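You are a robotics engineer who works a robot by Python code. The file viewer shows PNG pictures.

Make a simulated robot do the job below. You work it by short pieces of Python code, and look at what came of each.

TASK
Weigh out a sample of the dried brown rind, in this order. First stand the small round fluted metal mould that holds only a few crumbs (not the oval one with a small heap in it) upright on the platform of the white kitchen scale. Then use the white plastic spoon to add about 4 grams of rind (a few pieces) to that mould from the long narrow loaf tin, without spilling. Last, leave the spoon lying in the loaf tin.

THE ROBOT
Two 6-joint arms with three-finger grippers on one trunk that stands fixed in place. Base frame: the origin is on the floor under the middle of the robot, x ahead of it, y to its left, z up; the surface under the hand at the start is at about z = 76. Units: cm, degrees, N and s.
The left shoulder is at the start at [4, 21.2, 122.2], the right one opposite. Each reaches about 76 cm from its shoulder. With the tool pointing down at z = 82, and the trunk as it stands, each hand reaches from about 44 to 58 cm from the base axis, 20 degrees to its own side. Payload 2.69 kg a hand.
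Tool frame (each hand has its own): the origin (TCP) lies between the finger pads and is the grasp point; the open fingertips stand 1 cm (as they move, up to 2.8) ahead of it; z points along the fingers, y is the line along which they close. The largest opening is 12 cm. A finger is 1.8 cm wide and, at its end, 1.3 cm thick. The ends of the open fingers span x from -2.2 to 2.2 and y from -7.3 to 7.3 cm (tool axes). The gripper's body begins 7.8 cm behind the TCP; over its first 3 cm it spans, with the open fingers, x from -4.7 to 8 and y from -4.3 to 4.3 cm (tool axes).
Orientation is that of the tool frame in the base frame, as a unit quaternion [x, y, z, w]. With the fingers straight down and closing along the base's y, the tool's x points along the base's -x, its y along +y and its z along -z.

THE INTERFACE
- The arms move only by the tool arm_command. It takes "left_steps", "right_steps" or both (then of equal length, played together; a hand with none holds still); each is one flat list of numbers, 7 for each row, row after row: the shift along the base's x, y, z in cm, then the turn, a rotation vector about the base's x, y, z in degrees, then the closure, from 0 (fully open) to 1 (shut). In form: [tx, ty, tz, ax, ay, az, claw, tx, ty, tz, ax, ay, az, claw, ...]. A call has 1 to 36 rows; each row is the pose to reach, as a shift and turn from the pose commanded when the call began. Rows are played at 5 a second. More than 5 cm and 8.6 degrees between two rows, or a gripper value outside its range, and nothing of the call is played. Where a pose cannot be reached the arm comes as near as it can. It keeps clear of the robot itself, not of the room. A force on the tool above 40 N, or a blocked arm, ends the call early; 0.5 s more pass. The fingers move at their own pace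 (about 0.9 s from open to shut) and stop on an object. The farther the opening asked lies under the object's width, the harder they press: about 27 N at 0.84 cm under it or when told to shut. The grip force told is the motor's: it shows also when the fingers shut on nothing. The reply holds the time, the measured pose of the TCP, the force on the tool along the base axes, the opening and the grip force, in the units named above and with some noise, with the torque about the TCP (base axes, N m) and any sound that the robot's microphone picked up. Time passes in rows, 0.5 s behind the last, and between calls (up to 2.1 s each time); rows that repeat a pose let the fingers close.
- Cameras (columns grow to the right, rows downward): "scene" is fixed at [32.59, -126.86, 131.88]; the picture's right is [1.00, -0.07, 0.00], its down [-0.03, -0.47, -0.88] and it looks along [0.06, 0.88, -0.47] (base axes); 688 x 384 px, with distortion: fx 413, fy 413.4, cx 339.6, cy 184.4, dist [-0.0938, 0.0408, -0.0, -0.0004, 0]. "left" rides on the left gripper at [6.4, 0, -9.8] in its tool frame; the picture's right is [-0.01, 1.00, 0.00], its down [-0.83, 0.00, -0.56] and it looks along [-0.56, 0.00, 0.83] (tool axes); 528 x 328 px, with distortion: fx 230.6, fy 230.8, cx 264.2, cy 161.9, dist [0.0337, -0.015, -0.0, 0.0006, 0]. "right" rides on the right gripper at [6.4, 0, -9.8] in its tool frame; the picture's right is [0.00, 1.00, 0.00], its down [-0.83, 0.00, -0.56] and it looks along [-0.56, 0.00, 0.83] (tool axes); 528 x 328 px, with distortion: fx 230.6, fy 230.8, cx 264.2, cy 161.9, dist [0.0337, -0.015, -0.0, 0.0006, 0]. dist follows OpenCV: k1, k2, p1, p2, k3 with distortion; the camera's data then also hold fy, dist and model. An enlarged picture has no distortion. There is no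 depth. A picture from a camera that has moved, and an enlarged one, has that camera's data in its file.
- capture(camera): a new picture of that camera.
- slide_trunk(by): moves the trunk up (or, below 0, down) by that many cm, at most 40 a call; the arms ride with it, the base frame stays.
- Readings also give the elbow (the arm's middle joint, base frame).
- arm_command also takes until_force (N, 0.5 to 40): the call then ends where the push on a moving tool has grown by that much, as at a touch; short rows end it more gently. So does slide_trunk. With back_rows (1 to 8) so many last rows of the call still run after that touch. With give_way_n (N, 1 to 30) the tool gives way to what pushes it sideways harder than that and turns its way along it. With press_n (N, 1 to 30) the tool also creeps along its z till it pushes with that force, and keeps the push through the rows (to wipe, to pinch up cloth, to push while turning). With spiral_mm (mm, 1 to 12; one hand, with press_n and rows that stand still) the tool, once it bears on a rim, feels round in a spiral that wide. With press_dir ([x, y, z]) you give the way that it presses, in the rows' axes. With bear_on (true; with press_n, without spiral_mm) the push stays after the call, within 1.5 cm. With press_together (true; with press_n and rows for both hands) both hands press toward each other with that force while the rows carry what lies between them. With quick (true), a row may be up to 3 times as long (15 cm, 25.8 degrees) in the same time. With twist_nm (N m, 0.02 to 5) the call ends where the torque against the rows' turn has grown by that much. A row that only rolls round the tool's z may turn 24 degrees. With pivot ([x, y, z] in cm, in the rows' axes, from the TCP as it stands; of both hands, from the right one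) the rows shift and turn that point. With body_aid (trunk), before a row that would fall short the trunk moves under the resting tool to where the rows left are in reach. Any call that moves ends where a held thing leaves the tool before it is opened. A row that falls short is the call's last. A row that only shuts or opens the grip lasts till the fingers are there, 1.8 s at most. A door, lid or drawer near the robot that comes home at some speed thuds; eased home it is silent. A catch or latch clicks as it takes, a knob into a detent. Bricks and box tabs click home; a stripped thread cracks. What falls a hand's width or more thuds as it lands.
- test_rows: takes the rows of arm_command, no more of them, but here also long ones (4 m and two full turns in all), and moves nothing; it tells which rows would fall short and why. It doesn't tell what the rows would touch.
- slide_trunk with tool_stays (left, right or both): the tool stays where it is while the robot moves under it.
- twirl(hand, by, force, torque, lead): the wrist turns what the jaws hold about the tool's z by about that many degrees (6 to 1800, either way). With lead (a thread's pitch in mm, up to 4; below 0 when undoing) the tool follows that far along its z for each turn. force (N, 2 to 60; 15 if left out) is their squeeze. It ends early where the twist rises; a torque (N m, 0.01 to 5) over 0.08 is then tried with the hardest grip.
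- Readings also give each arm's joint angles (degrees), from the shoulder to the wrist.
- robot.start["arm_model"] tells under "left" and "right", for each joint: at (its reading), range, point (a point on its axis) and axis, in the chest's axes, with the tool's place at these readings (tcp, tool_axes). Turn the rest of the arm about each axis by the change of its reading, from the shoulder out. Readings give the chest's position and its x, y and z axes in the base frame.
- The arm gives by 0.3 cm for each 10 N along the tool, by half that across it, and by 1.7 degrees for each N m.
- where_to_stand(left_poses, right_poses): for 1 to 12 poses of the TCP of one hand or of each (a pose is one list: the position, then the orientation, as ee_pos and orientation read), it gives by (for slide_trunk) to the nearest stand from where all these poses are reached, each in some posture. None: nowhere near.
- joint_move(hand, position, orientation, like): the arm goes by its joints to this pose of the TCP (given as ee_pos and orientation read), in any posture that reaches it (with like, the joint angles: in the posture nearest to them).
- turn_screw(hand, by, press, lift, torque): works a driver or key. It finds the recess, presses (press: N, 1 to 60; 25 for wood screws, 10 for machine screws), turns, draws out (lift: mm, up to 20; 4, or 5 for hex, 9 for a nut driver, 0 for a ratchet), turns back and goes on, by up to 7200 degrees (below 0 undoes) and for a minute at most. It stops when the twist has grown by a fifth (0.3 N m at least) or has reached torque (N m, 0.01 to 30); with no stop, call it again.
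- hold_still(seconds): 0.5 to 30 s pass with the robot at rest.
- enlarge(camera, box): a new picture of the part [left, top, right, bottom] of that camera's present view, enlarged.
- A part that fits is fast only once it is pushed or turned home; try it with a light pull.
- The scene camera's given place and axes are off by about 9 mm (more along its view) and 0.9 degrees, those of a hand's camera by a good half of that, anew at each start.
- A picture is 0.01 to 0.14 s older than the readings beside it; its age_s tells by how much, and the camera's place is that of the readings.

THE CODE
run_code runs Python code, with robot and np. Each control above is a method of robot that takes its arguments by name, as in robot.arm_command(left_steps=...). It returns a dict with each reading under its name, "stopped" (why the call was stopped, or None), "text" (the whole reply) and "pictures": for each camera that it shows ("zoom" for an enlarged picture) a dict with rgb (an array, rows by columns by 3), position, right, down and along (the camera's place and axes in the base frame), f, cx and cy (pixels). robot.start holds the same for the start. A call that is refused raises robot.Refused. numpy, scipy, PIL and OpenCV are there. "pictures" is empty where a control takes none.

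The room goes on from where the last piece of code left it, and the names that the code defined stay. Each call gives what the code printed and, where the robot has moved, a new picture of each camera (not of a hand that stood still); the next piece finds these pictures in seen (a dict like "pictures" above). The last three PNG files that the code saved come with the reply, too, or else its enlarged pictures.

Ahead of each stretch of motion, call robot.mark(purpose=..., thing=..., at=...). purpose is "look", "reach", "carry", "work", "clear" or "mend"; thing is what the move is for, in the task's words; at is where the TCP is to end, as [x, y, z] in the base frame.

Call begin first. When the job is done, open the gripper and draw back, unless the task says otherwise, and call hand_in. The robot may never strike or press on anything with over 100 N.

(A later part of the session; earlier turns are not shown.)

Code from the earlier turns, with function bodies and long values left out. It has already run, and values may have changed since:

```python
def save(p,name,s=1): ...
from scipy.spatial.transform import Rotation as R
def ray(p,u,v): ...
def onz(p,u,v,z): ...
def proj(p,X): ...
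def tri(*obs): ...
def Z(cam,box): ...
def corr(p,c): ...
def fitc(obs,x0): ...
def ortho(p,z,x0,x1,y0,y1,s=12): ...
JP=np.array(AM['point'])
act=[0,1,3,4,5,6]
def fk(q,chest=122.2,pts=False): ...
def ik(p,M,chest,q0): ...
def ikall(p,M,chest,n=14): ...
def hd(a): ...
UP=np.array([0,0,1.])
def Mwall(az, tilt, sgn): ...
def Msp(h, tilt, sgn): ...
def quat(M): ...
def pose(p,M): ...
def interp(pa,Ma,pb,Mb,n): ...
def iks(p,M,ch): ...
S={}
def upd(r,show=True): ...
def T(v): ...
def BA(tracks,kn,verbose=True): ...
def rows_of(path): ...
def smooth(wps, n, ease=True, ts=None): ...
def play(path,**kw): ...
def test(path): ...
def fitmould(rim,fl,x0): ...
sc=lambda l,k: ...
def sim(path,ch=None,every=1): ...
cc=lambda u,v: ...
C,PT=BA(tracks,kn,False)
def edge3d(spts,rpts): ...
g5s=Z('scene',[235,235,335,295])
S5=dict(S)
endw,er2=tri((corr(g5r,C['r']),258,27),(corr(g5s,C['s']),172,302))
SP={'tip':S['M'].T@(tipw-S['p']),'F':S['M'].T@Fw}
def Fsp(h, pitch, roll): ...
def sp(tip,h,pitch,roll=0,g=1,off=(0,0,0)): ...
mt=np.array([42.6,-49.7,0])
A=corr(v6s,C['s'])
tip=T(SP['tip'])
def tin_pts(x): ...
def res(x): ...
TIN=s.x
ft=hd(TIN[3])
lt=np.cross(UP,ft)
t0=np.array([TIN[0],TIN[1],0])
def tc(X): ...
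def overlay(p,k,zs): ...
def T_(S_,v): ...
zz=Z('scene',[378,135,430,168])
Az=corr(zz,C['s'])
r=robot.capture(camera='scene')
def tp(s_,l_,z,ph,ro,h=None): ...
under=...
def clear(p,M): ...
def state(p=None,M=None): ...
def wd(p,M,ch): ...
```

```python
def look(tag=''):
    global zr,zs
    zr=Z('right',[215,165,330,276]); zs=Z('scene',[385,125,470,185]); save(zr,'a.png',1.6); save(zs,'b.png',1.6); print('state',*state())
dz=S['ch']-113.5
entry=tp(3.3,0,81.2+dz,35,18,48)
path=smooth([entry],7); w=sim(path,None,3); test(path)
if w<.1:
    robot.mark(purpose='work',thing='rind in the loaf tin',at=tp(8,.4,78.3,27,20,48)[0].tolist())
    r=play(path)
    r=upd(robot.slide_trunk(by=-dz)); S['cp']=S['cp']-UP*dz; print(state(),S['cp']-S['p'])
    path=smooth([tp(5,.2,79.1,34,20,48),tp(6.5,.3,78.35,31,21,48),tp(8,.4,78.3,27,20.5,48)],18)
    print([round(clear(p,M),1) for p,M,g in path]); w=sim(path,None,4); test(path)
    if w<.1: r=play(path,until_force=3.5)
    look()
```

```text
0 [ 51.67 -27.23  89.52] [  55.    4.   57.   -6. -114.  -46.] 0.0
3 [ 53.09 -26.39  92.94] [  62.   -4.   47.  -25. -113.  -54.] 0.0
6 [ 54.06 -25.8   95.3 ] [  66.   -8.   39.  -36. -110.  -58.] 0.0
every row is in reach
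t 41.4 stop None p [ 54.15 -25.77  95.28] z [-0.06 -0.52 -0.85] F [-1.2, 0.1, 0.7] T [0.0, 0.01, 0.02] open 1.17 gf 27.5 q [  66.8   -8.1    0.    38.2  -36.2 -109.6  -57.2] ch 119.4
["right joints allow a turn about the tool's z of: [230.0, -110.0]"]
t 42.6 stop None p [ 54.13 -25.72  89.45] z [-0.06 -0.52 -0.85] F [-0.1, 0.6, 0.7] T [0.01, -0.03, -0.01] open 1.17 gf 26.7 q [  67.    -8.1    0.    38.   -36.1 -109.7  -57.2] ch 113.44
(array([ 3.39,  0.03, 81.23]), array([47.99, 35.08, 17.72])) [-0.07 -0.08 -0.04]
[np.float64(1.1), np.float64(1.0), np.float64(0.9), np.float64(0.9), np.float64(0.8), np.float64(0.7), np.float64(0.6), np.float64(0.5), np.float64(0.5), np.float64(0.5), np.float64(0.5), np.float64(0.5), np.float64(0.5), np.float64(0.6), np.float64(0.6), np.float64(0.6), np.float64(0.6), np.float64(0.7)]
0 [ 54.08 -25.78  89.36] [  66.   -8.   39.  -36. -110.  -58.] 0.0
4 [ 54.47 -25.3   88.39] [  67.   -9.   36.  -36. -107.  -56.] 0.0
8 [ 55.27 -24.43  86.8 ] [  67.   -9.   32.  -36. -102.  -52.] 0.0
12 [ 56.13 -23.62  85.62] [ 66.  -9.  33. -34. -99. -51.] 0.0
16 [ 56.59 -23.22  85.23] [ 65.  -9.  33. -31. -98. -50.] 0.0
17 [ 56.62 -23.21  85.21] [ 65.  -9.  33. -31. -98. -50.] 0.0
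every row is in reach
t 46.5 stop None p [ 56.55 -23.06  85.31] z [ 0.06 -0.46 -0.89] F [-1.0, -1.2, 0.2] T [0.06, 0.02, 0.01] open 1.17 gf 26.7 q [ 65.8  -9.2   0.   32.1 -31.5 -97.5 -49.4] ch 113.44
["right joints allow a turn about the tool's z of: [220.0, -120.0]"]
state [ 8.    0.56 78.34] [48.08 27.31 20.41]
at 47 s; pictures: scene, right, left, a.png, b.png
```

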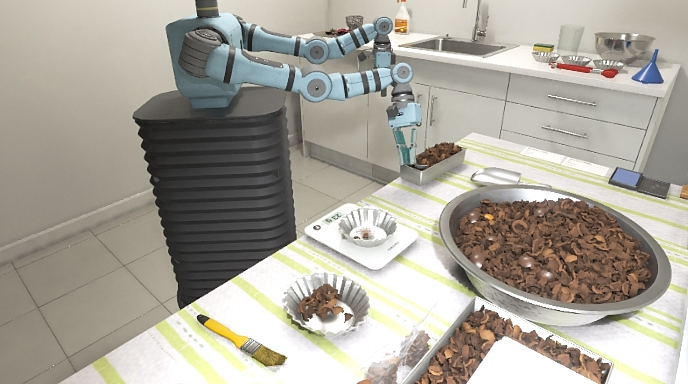

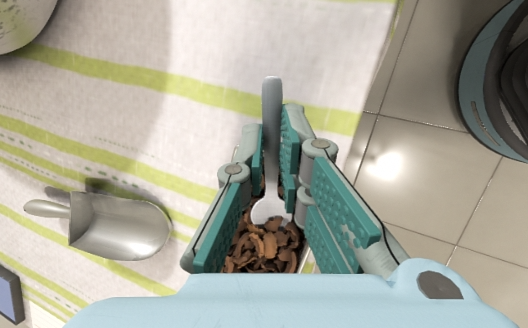

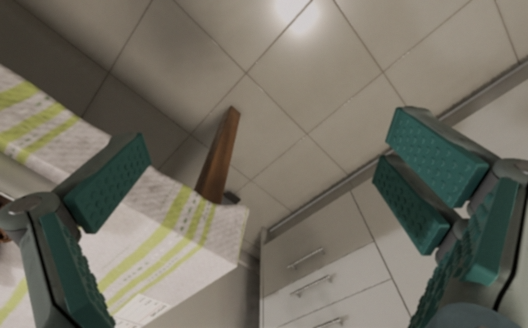

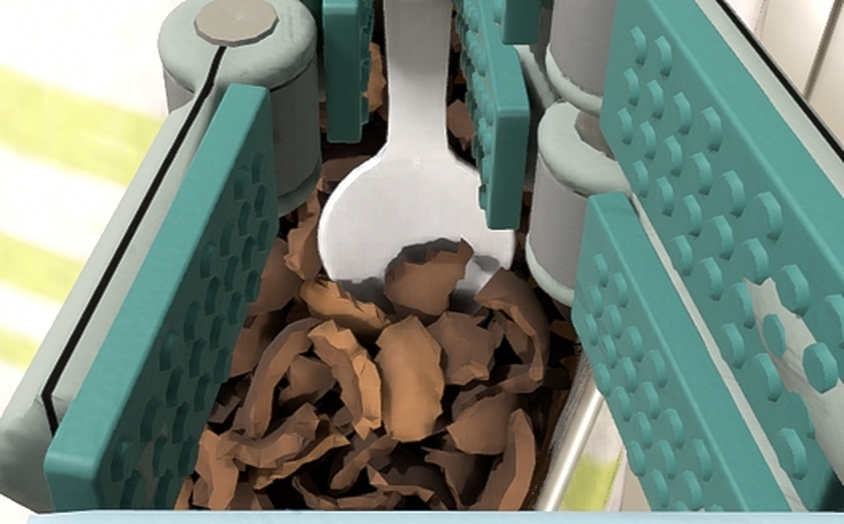

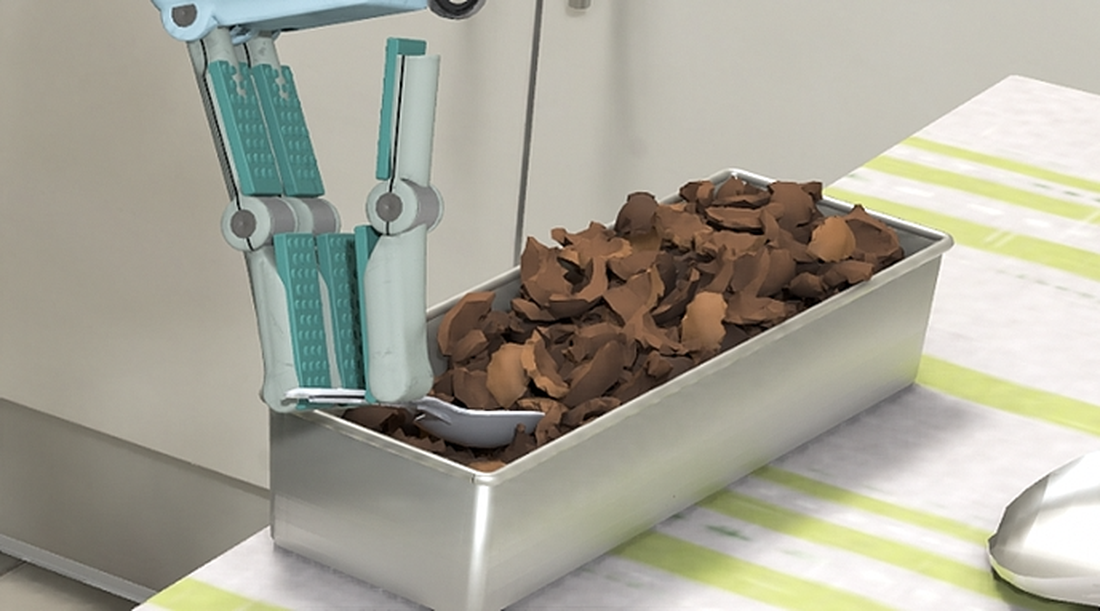

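```python
path=smooth([tp(9.3,.5,78.6,22.5,18,48),tp(10.3,.5,79.4,16,12,47),tp(10.4,.4,80.9,8,4,45),tp(9.8,.1,83,0,0,43)],24)
print(np.round([clear(p,M) for p,M,g in path],1)); w=sim(path,None,4); test(path)
robot.mark(purpose='work',thing='rind in the loaf tin',at=path[-1][0].tolist())
if w<.1: r=play(path,until_force=4)
look()
```

```text
[0.7 0.7 0.6 0.4 0.3 0.4 0.3 0.3 0.3 0.4 0.4 0.5 0.5 0.6 0.6 0.7 0.8 1.
 1.1 1.3 1.4 1.4 1.5 1.5]
0 [ 56.64 -23.19  85.2 ] [ 65.  -9.  33. -31. -98. -50.] 0.0
4 [ 57.1  -22.83  84.89] [ 66.  -8.  32. -28. -96. -48.] 0.0
8 [ 57.56 -22.56  84.52] [ 68.  -6.  29. -20. -94. -47.] 0.0
12 [ 57.53 -22.63  84.45] [ 69.  -2.  30. -10. -95. -46.] 0.0
16 [ 57.15 -23.01  84.51] [ 67.   2.  35.   0. -98. -45.] 0.0
20 [ 56.7  -23.44  84.86] [  62.    5.   45.    7. -102.  -45.] 0.0
23 [ 56.57 -23.56  84.96] [  61.    5.   48.    9. -103.  -44.] 0.0
every row is in reach
t 54.4 stop None p [ 56.57 -23.36  84.94] z [ 0.1   0.09 -0.99] F [0.1, -0.3, -0.7] T [-0.03, 0.0, -0.01] open 1.17 gf 27.0 q [  61.2    5.2    0.    47.3    8.5 -103.1  -44.2] ch 113.44
["right joints allow a turn about the tool's z of: [210.0, -120.0]"]
state [ 9.92  0.28 82.91] [43.12  0.34 -0.22]
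at 55 s; pictures: scene, right, a.png, b.png
```

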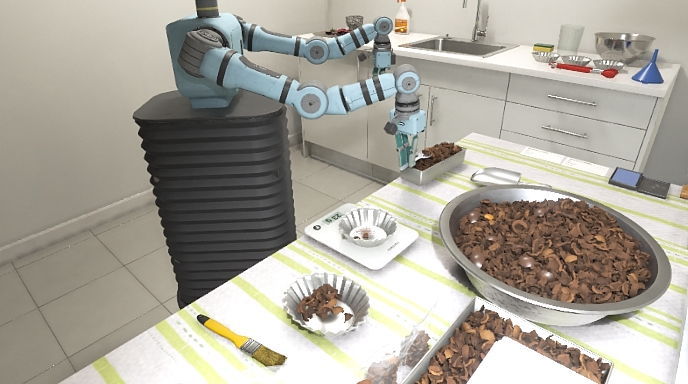

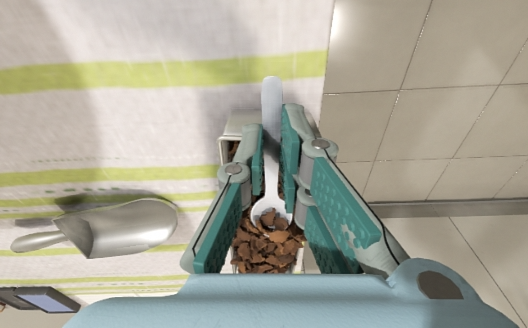

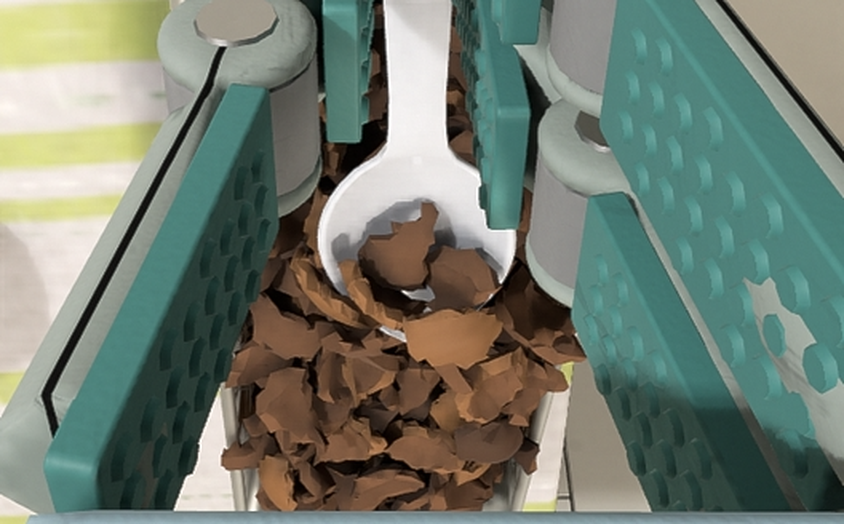

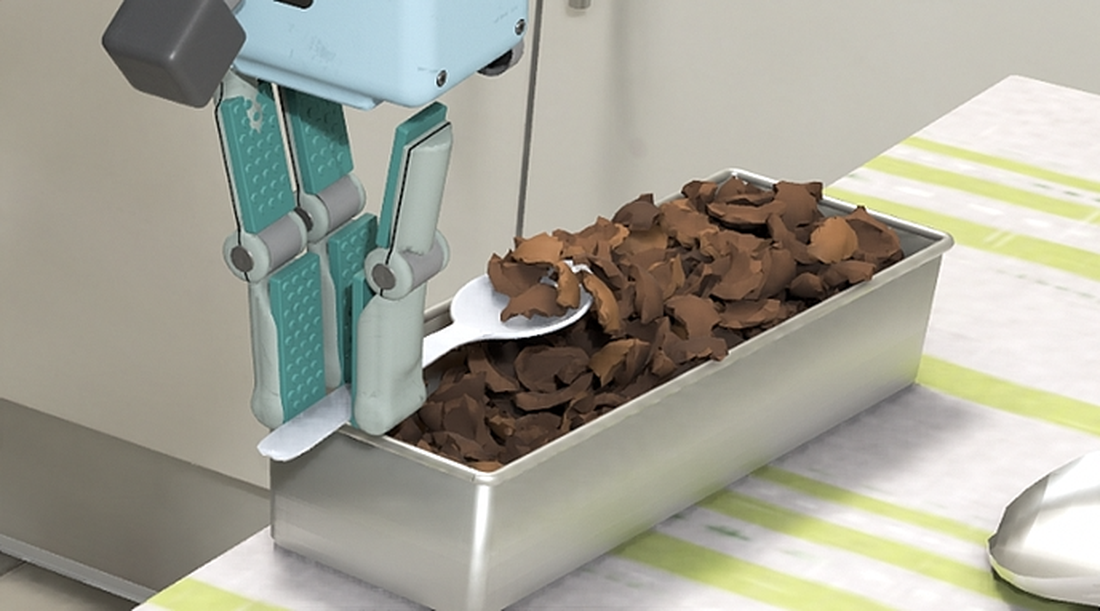

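```python
path=smooth([tp(6.3,0,83.5,-5,0,42)],10)
print(np.round([clear(p,M) for p,M,g in path],1)); w=sim(path,None,4); test(path)
robot.mark(purpose='carry',thing='rind on the white plastic spoon',at=path[-1][0].tolist())
if w<.1: r=play(path)
look(); zs2=Z('scene',[398,140,440,168]); save(zs2,'c.png',1.4)
```

```text
[1.5 1.5 1.5 1.5 1.5 1.5 1.5 1.5 1.5 1.5]
0 [ 56.5  -23.62  84.95] [  61.    5.   48.    9. -103.  -44.] 0.0
4 [ 55.15 -24.7   84.7 ] [  55.    8.   59.   13. -107.  -43.] 0.0
8 [ 53.8  -25.78  84.45] [  50.   11.   68.   18. -109.  -42.] 0.0
9 [ 53.73 -25.83  84.43] [  50.   11.   68.   18. -109.  -42.] 0.0
every row is in reach
t 57.1 stop None p [ 53.83 -25.82  84.5 ] z [ 0.17  0.15 -0.97] F [-0.3, 0.8, 0.3] T [-0.02, -0.05, 0.0] open 1.17 gf 26.5 q [  49.8   11.     0.    68.2   17.8 -108.9  -41.8] ch 113.44
["right joints allow a turn about the tool's z of: [210.0, -130.0]"]
state [ 6.38 -0.02 83.56] [42.19 -4.96  0.08]
at 57 s; pictures: scene, right, a.png, b.png, c.png
```

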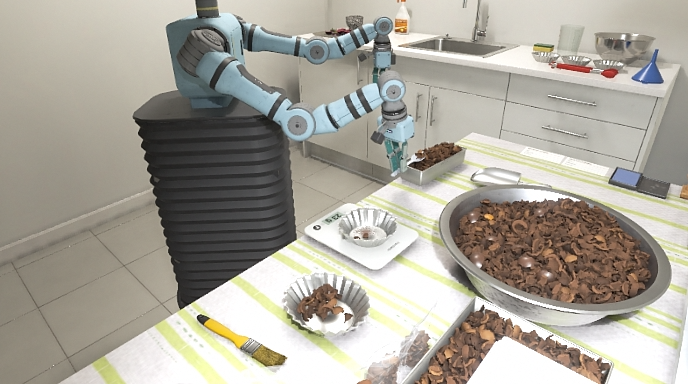

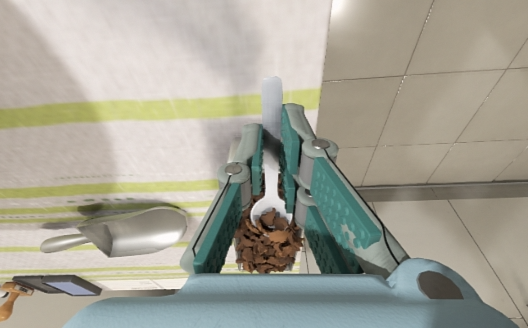

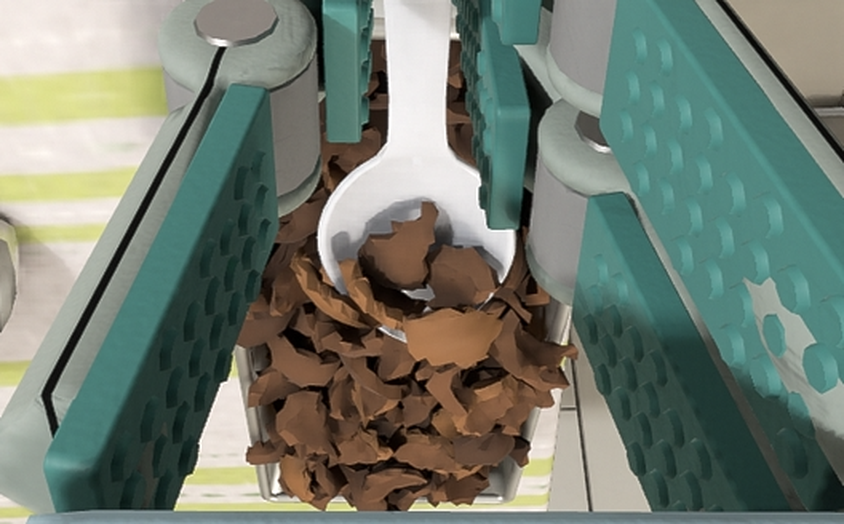

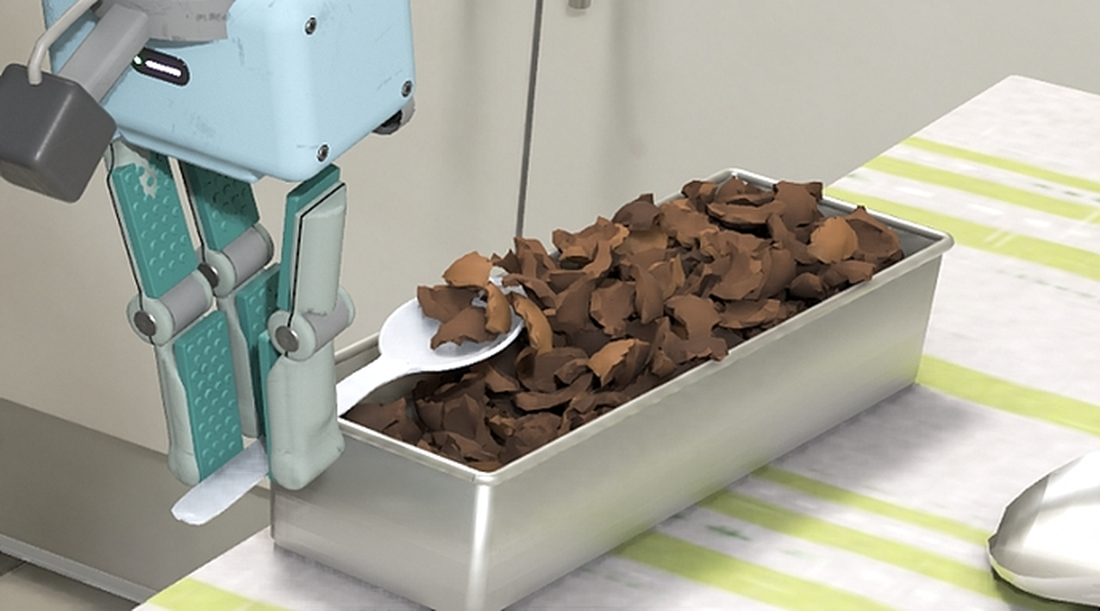

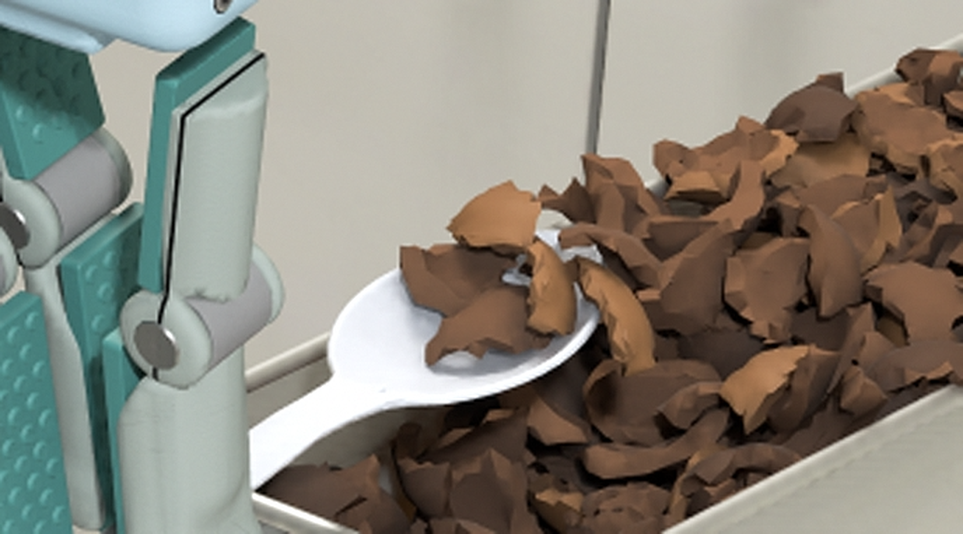

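```python
k1=Z('right',[243,200,303,248]); save(k1,'a.png',2.4)
k2=Z('scene',[410,148,434,166]); save(k2,'b.png',1.8)
k3=Z('left',[0,120,70,210]); save(k3,'c.png',1.5)
```

```text
at 57 s; pictures: a.png, b.png, c.png
```

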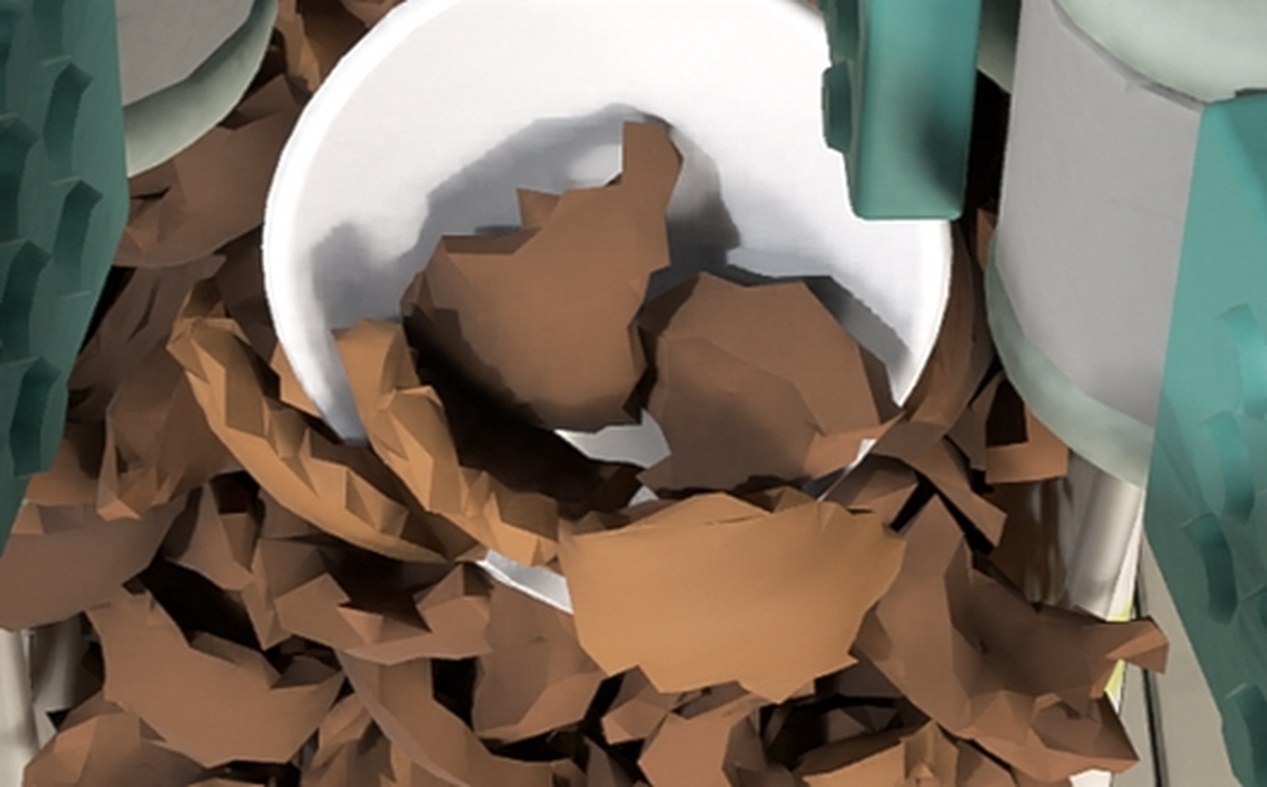

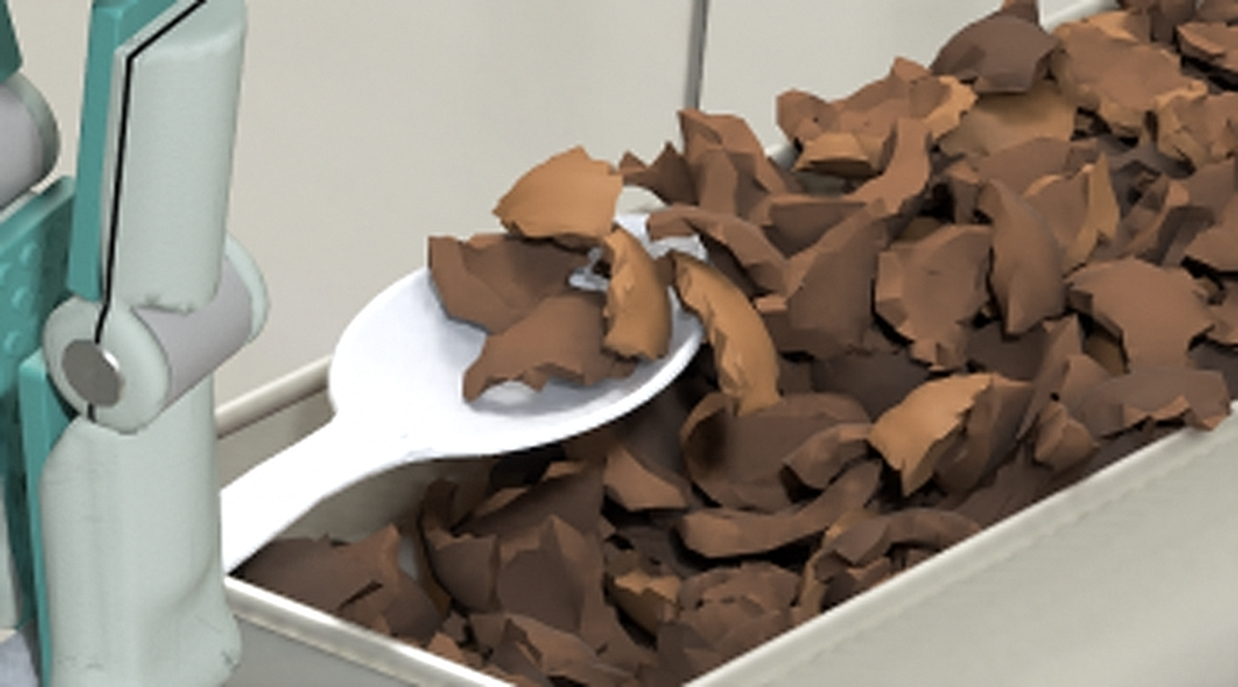

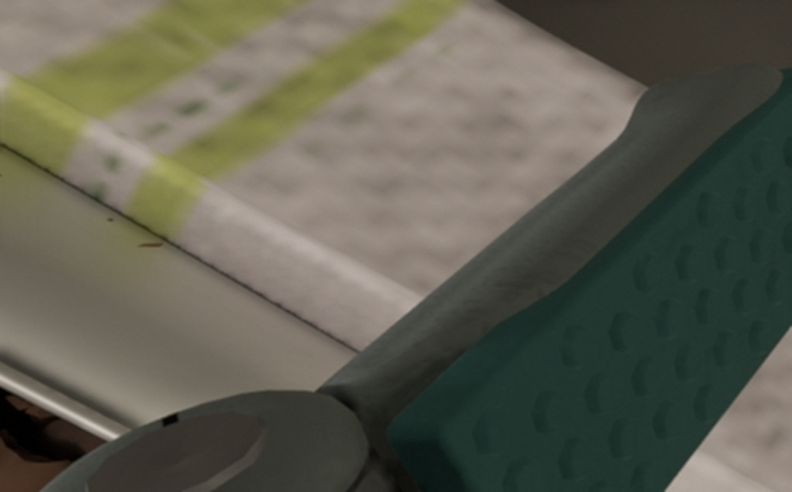

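```python
Bn=corr(zr,C['r']); An=corr(zs,C['s'])
def movecam(B,p1,M1):
    q=dict(B); D=M1@S['M'].T; q['position']=p1+D@(B['position']-S['p'])
    for k in ('right','down','along'): q[k]=D@B[k]
    return q
Me=Fsp(48.08,27.31,20.41)@SP['F'].T; Be=movecam(Bn,np.array([56.55,-23.06,85.31]),Me)
def insp(X): return SP['F'].T@(S['M'].T@(X-S['p'])-SP['tip'])
for B_,L in ((Be,[((508,375),(412,378)),((545,370),(348,375)),((550,420),(345,305))]),(Bn,[((468,270),(452,338)),((495,308),(370,298)),((535,322),(325,298)),((462,328),(398,250)),((443,300),(462,277))])):
    X=[tri((An,a[0]/1.6,a[1]/1.6),(B_,b[0]/1.6,b[1]/1.6)) for a,b in L]; print([round(e[0],2) for x,e in X]); X=np.array([x for x,e in X])
    print(np.linalg.norm(X[:,None]-X[None],axis=2))
print([insp(x) for x in X])
```

```text
[0.05, 0.06, 0.06]
[[0.   1.2  1.95]
 [1.2  0.   1.48]
 [1.95 1.48 0.  ]]
[0.04, 0.02, 0.01, 0.03, 0.07]
[[0.   1.77 2.54 2.1  1.16]
 [1.77 0.   1.22 1.08 1.74]
 [2.54 1.22 0.   2.08 2.72]
 [2.1  1.08 2.08 0.   1.39]
 [1.16 1.74 2.72 1.39 0.  ]]
[array([-1.41,  0.71,  0.53]), array([-2.24, -0.81,  0.16]), array([-1.54, -1.69, -0.3 ]), array([-3.07, -0.28, -0.29]), array([-2.35,  0.9 , -0.13])]
at 57 s; pictures: none, as the robot has not moved
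```

```python
p_,M_=S['cp'].copy(),S['cM'].copy()
d=ft*.45+lt*.25+UP*.3
path=[(p_+d*k,M_,1) for k in (1,-1,1,-1,0)]
robot.mark(purpose='work',thing='rind on the white plastic spoon',at=p_.tolist())
r=play(path)
k1b=Z('right',[243,200,303,248]); save(k1b,'a.png',1.6)
k2b=Z('scene',[398,140,440,168]); save(k2b,'b.png',1.4)
```

```text
t 58.5 stop None p [ 53.85 -25.81  84.53] z [ 0.17  0.15 -0.97] F [-1.0, 0.5, 0.1] T [0.04, -0.01, -0.01] open 1.17 gf 27.0 q [  49.9   11.     0.    68.1   17.8 -108.9  -41.8] ch 113.44
["right joints allow a turn about the tool's z of: [210.0, -130.0]"]
at 58 s; pictures: scene, a.png, b.png
```

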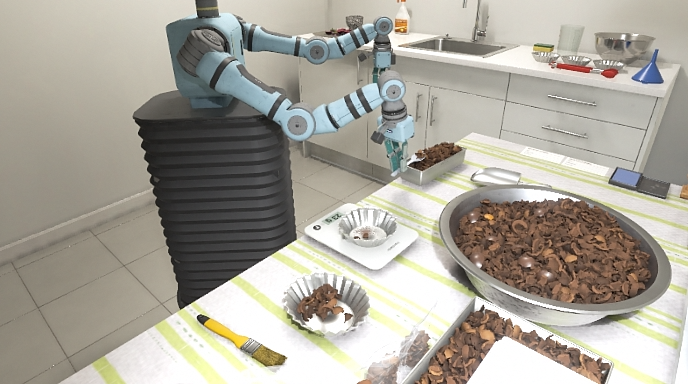

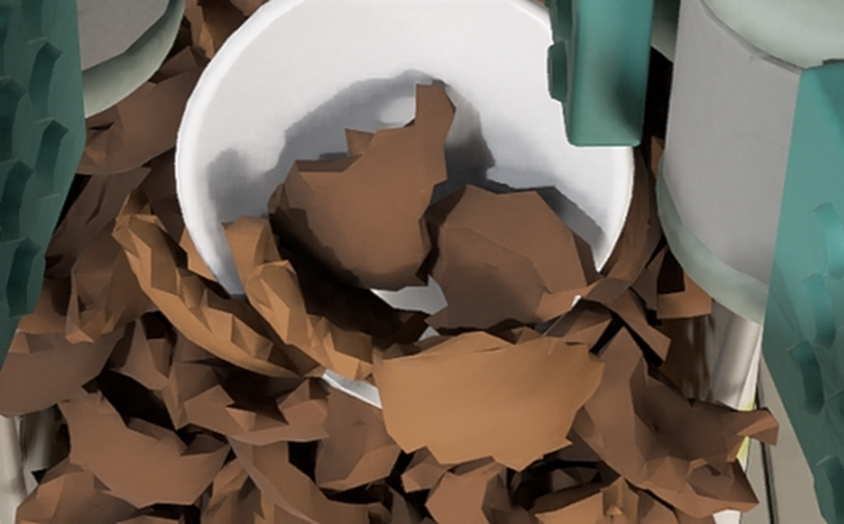

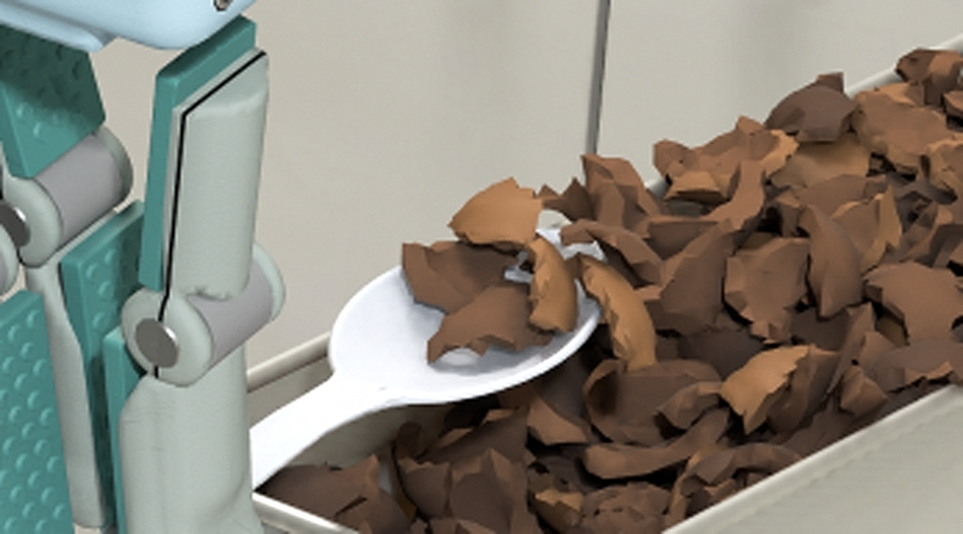

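```python
HM=62
def mp(fw,z,ph,ro,l_=0,h=None):
    h=HM if h is None else h
    return sp(mt+hd(h)*fw+hd(h+90)*l_+UP*z,h,ph,ro)
over=mp(2,84.6,-3,0)
path=smooth([sp(np.array([54,-31,85.0]),50,-4.5,0),over],34)
w=sim(path,None,6); test(path)
q=ik(*over[:2],S['ch'],[40,53,0,50,42,-103,-91])[0]
for a in ((2,82.5,8,0),(1.8,80.5,20,3),(1.5,79.3,30,8),(1,79,40,14),(.5,79,50,20),(0,79,58,26)):
    q,e=ik(*mp(*a)[:2],S['ch'],q); print(a,np.round(q[act]),round(e,2))
if w<.1:
    robot.mark(purpose='carry',thing='rind on the white plastic spoon',at=over[0].tolist())
    r=play(path)
    a=Z('right',[190,150,380,276]); b=Z('scene',[305,180,415,260])
```

```text
0 [ 53.69 -25.9   84.45] [  50.   11.   68.   18. -109.  -42.] 0.0
6 [ 51.98 -29.04  84.97] [  48.   17.   72.   23. -112.  -44.] 0.0
12 [ 48.32 -36.03  85.87] [  44.   29.   76.   36. -114.  -49.] 0.0
18 [ 43.99 -44.86  86.04] [  40.   44.   72.   48. -111.  -61.] 0.0
24 [ 40.28 -52.89  86.  ] [  42.   53.   57.   51. -107.  -80.] 0.0
30 [ 38.2  -57.65  85.95] [  49.   55.   41.   44. -104.  -97.] 0.0
33 [ 37.93 -58.29  85.95] [  51.   55.   38.   43. -104. -100.] 0.0
every row is in reach
(2, 82.5, 8, 0) [  46.   52.   52.   35. -107.  -92.] 0.0
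(1.8, 80.5, 20, 3) [  40.   49.   66.   26. -111.  -86.] 0.0
(1.5, 79.3, 30, 8) [  35.   46.   78.   15. -113.  -84.] 0.0
(1, 79, 40, 14) [  31.   41.   88.    2. -115.  -87.] 0.0
(0.5, 79, 50, 20) [  28.   36.   95.  -13. -114.  -93.] 0.0
(0, 79, 58, 26) [  24.   32.  100.  -25. -110.  -99.] 0.0
t 65.8 stop None p [ 37.93 -58.08  85.95] z [ 0.09  0.17 -0.98] F [-0.4, -1.0, 0.3] T [0.02, -0.02, -0.02] open 1.17 gf 26.4 q [  50.3   55.1    0.    39.6   43.4 -103.9  -98.5] ch 113.44
["right joints allow a turn about the tool's z of: [270.0, -70.0]"]
at 66 s; pictures: scene, right, 106_zoom.png, 107_zoom.png
```

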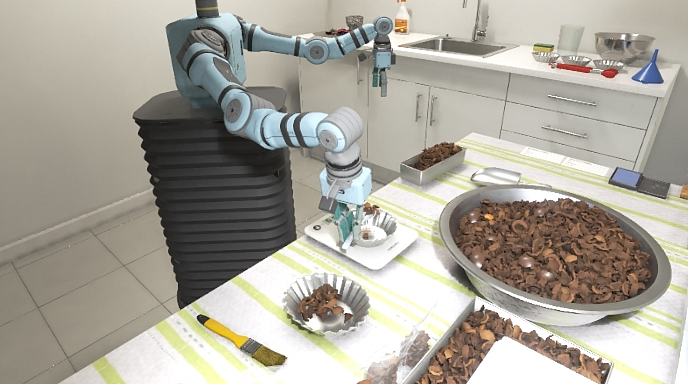

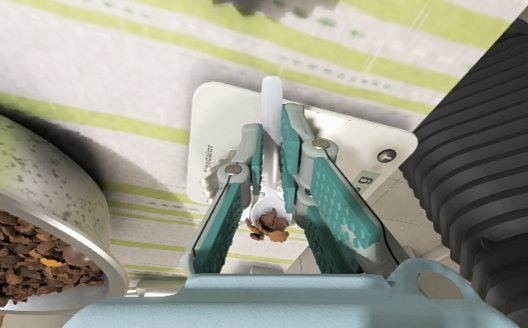

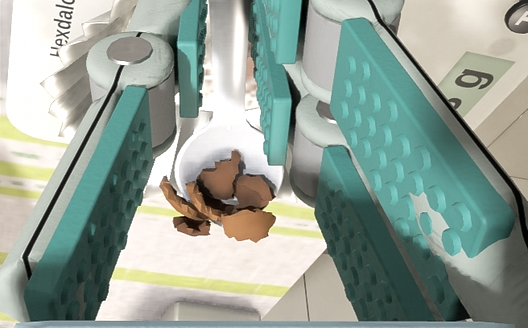

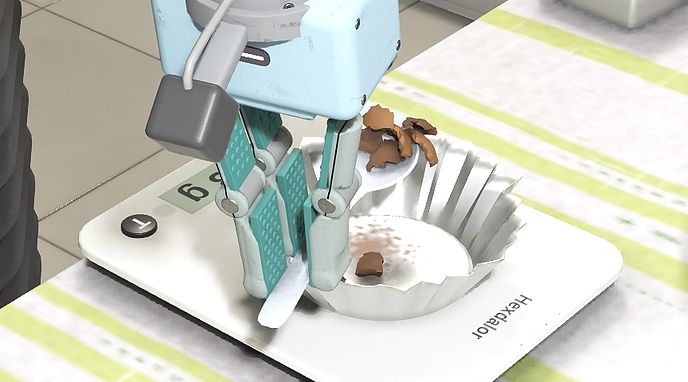

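```python
path=smooth([mp(2,82.6,8,0),mp(1.8,80.8,20,4),mp(1.4,79.9,30,10),mp(1,79.7,38,16)],20)
w=sim(path,None,6); test(path)
robot.mark(purpose='work',thing='rind into the round fluted mould',at=path[-1][0].tolist())
if w<.1: r=play(path)
a=Z('right',[190,130,400,276]); b=Z('scene',[305,180,415,260])
```

```text
0 [ 37.93 -58.28  85.95] [  51.   55.   39.   42. -104.  -99.] 0.0
6 [ 38.18 -57.79  86.21] [  45.   52.   54.   34. -108.  -91.] 0.0
12 [ 38.54 -56.49  87.24] [  34.   48.   79.   20. -112.  -83.] 0.0
18 [ 38.72 -55.66  88.33] [  29.   45.   91.    8. -114.  -84.] 0.0
19 [ 38.73 -55.64  88.36] [  29.   45.   91.    8. -114.  -84.] 0.0
every row is in reach
t 70.1 stop None p [ 38.81 -55.5   88.33] z [ 0.02 -0.55 -0.84] F [-0.3, 0.2, 0.5] T [-0.02, 0.01, -0.02] open 1.17 gf 27.3 q [  29.1   44.6    0.    90.9    8.  -113.9  -83.8] ch 113.44
["right joints allow a turn about the tool's z of: [250.0, -80.0]"]
at 70 s; pictures: scene, right, 111_zoom.png, 112_zoom.png
```

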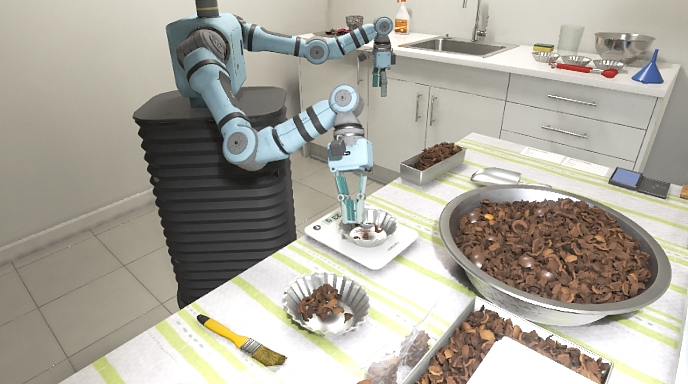

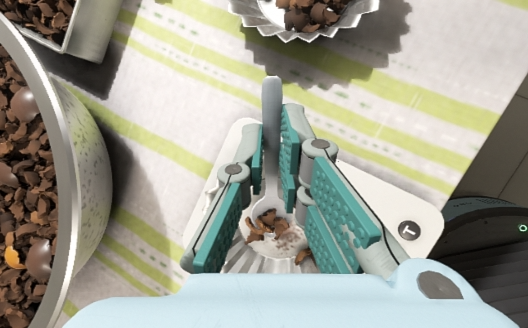

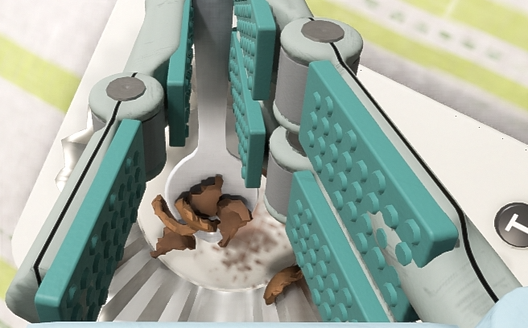

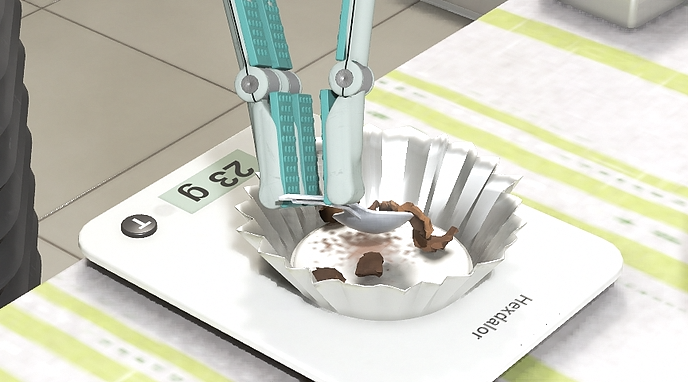

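```python
path=smooth([mp(.3,80,49,22,-.3),mp(-.4,80.2,58,28,-.5)],12)
w=sim(path,None,4); test(path)
robot.mark(purpose='work',thing='rind into the round fluted mould',at=path[-1][0].tolist())
if w<.1: r=play(path)
a=Z('right',[190,130,400,276]); b=Z('scene',[305,180,415,260])
```

```text
0 [ 38.75 -55.62  88.42] [  29.   45.   91.    8. -114.  -84.] 0.0
4 [ 39.14 -55.05  89.52] [  28.   40.   95.   -4. -114.  -89.] 0.0
8 [ 39.6  -54.27  90.71] [  25.   35.  101.  -18. -111.  -97.] 0.0
11 [ 39.73 -54.02  91.01] [  24.   34.  102.  -22. -109.  -99.] 0.0
every row is in reach
t 72.9 stop None p [ 39.8  -53.9   90.95] z [ 0.09 -0.81 -0.59] F [1.4, -0.1, 0.3] T [0.02, 0.0, 0.01] open 1.17 gf 26.8 q [  24.2   33.6    0.   102.   -22.3 -109.9  -99.5] ch 113.44
["right joints allow a turn about the tool's z of: [270.0, -70.0]"]
at 73 s; pictures: scene, right, 116_zoom.png, 117_zoom.png
```

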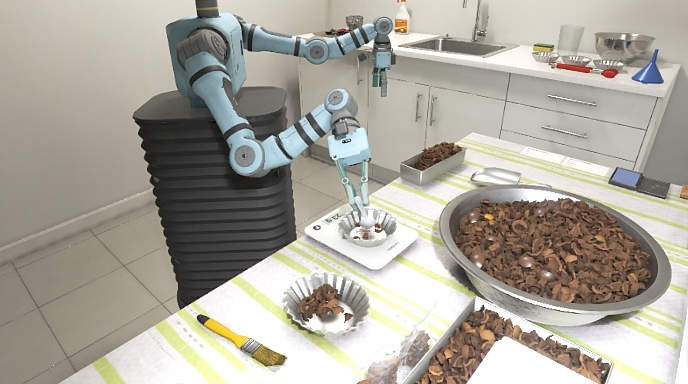

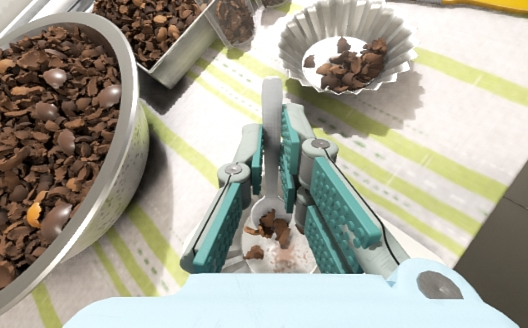

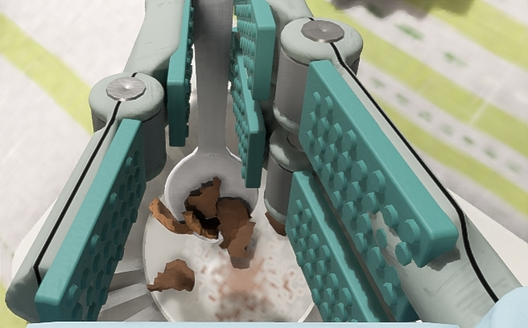

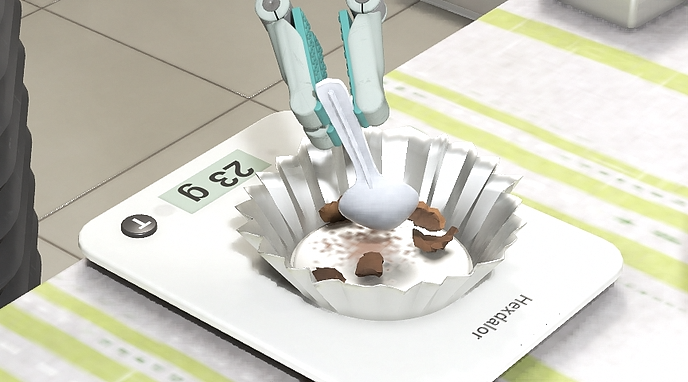

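```python
k1=Z('right',[240,195,310,270]); save(k1,'a.png',1.6)
def mrot(base,fw,z,l_,rv):
    M=R.from_rotvec(np.radians(rv)).as_matrix()@base; return (mt+hd(HM)*fw+hd(HM+90)*l_+UP*z-M@SP['tip'],M,1)
for a in ((-.8,80.3,68,35,-.6),(-.8,80.3,70,45,-.6),(-.8,80.3,60,55,-.6),(-.8,80.3,72,35,-.6,70),(-.8,80.3,76,30,-.6,75)):
    p,M,g=mp(*a); q,e=ik(p,M,S['ch'],S['q']); print(a,np.round(q[act]),round(e,2),'wrist',p-M[:,2]*22,'n',(M@SP['F'])[2])
```

```text
(-0.8, 80.3, 68, 35, -0.6) [  19.   28.  106.  -35. -102. -106.] 0.0 wrist [ 36.42 -33.27 101.23] n [-0.93 -0.21  0.31]
(-0.8, 80.3, 70, 45, -0.6) [  11.   33.  114.  -30.  -95. -104.] 0.0 wrist [ 32.79 -33.38  99.86] n [-0.94 -0.24  0.24]
(-0.8, 80.3, 60, 55, -0.6) [ -6.  56. 120.  -8. -85. -76.] 0.0 wrist [ 27.5  -37.72  99.81] n [-0.87 -0.41  0.29]
(-0.8, 80.3, 72, 35, -0.6, 70) [  15.   29.  110.  -33.  -96. -110.] 0.0 wrist [ 34.68 -32.94 100.31] n [-0.95 -0.18  0.25]
(-0.8, 80.3, 76, 30, -0.6, 75) [  16.   25.  108.  -40.  -94. -114.] 0.0 wrist [ 35.57 -31.78  99.57] n [-0.97 -0.12  0.21]
at 73 s; pictures: a.png
```

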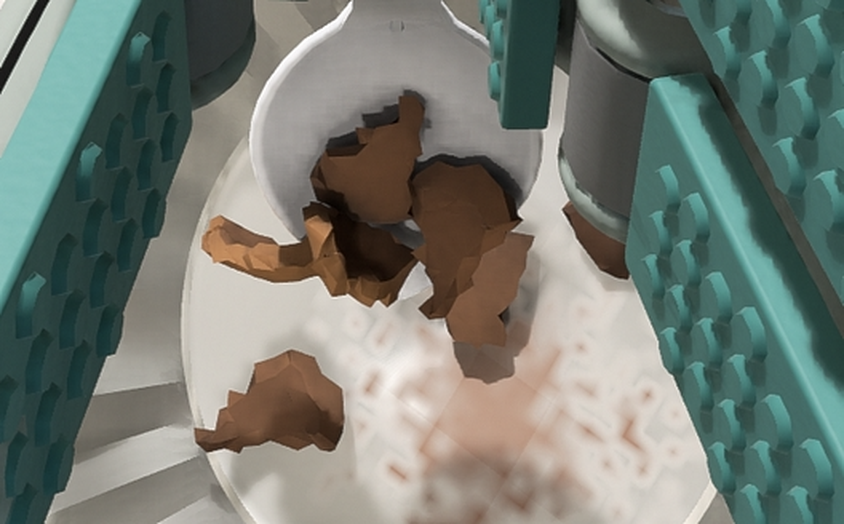

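```python
path=smooth([mp(-.9,80.4,69,36,-.6,64),mp(-1.2,80.7,80,43,-.6,66)],11)
w=sim(path,None,4); test(path)
robot.mark(purpose='work',thing='rind into the round fluted mould',at=path[-1][0].tolist())
if w<.1: r=play(path)
a=Z('right',[215,165,330,276]); b=Z('scene',[305,180,415,260])
```

```text
0 [ 39.76 -53.98  91.04] [  24.   34.  102.  -23. -109. -100.] 0.0
4 [ 40.33 -52.94  91.75] [  19.   30.  107.  -32. -102. -106.] 0.0
8 [ 40.99 -51.38  92.37] [  12.   26.  111.  -41.  -91. -113.] 0.0
10 [ 41.1  -51.09  92.45] [  11.   26.  112.  -42.  -89. -114.] 0.0
every row is in reach
t 75.9 stop None p [ 41.07 -51.02  92.45] z [ 0.34 -0.9  -0.27] F [-0.6, 0.3, -0.5] T [-0.01, 0.03, 0.0] open 1.17 gf 26.8 q [  11.4   25.6    0.   111.7  -42.3  -89.4 -114. ] ch 113.44
["right joints allow a turn about the tool's z of: [280.0, -50.0]"]
at 76 s; pictures: scene, right, 122_zoom.png, 123_zoom.png
```

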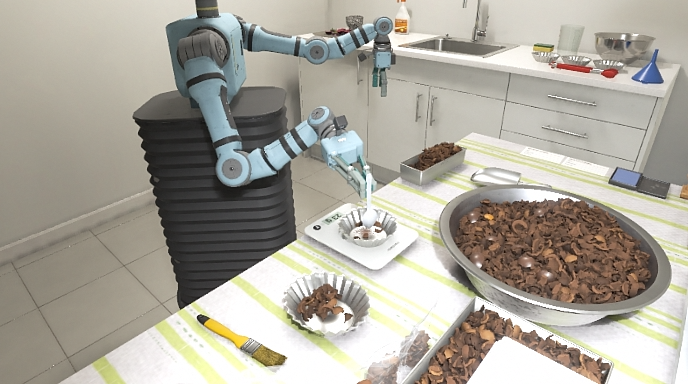

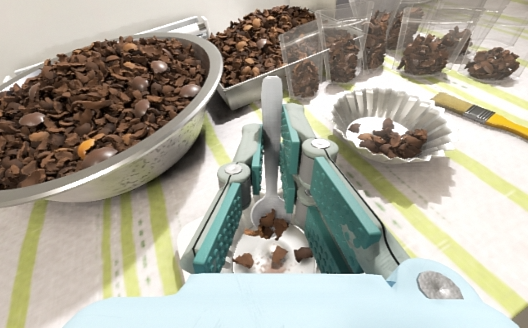

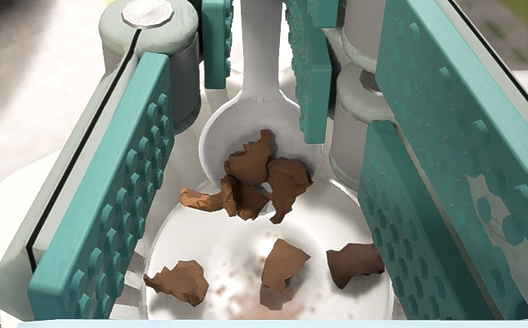

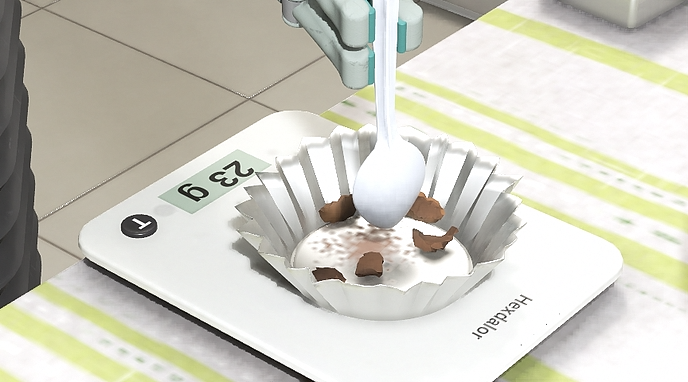

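```python
print(S['r']['right_elbow'])
F_=S['cM']@SP['F']; axis=np.cross(UP,F_[:,2]); axis/=np.linalg.norm(axis)
e_=mrot(S['cM'],-1.2,80.7,-.6,axis*18); print((e_[1]@SP['F'])[2],e_[0],e_[0]-e_[1][:,2]*22)
path=smooth([e_],5); path+=[(e_[0]+UP*k,e_[1],1) for k in (1.6,-.3,1.6,-.3,1.6,0)]
w=sim(path,None,4); test(path); print(fk(ik(*e_[:2],S['ch'],S['q'])[0],S['ch'],True)[2][2])
robot.mark(purpose='work',thing='rind into the round fluted mould',at=path[-1][0].tolist())
if w<.1: r=play(path)
a=Z('right',[215,165,330,276]); b=Z('scene',[305,180,415,260])
```

```text
[12.03, -33.94, 87.9]
[-0.98 -0.12 -0.19] [ 39.81 -47.69  91.73] [ 32.06 -27.12  90.66]
0 [ 40.98 -50.77  92.38] [  11.   24.  111.  -45.  -88. -113.] 0.0
4 [ 39.81 -47.69  91.73] [   4.   13.  106.  -73.  -73. -102.] 0.0
8 [ 39.81 -47.69  91.43] [   4.   13.  106.  -73.  -73. -101.] 0.0
10 [ 39.81 -47.69  91.73] [   4.   13.  106.  -73.  -73. -102.] 0.0
every row is in reach
[  8.64 -28.02  85.21]
t 78.8 stop None p [ 39.9  -47.57  91.7 ] z [ 0.35 -0.93  0.05] F [-0.5, 0.0, 0.1] T [0.01, 0.02, 0.01] open 1.17 gf 26.4 q [   4.    13.1    0.   106.   -73.1  -73.3 -101.6] ch 113.44
["right joints allow a turn about the tool's z of: [270.0, -70.0]"]
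at 79 s; pictures: scene, right, 127_zoom.png, 128_zoom.png
```

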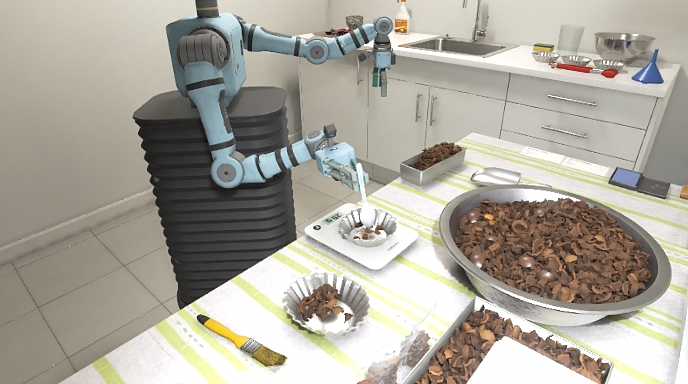

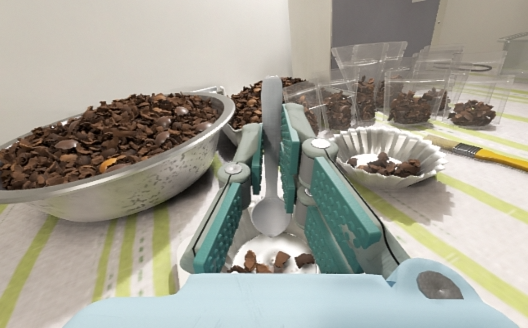

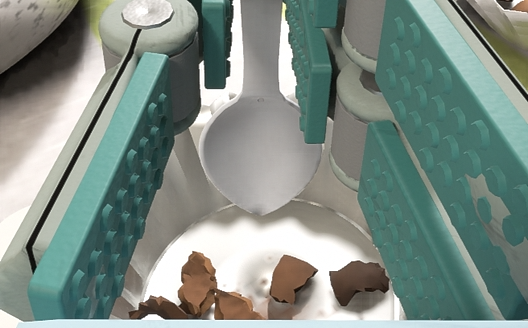

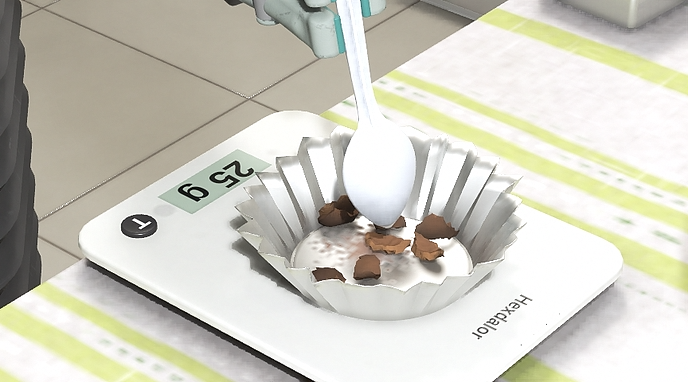

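```python
t7=Z('scene',[395,135,475,190]); save(t7,'a.png',2)
t7b=Z('scene',[340,150,480,250]); save(t7b,'b.png',1.4)
t7c=Z('scene',[340,205,400,250]); save(t7c,'c.png',1.4)
```

```text
at 79 s; pictures: a.png, b.png, c.png
```

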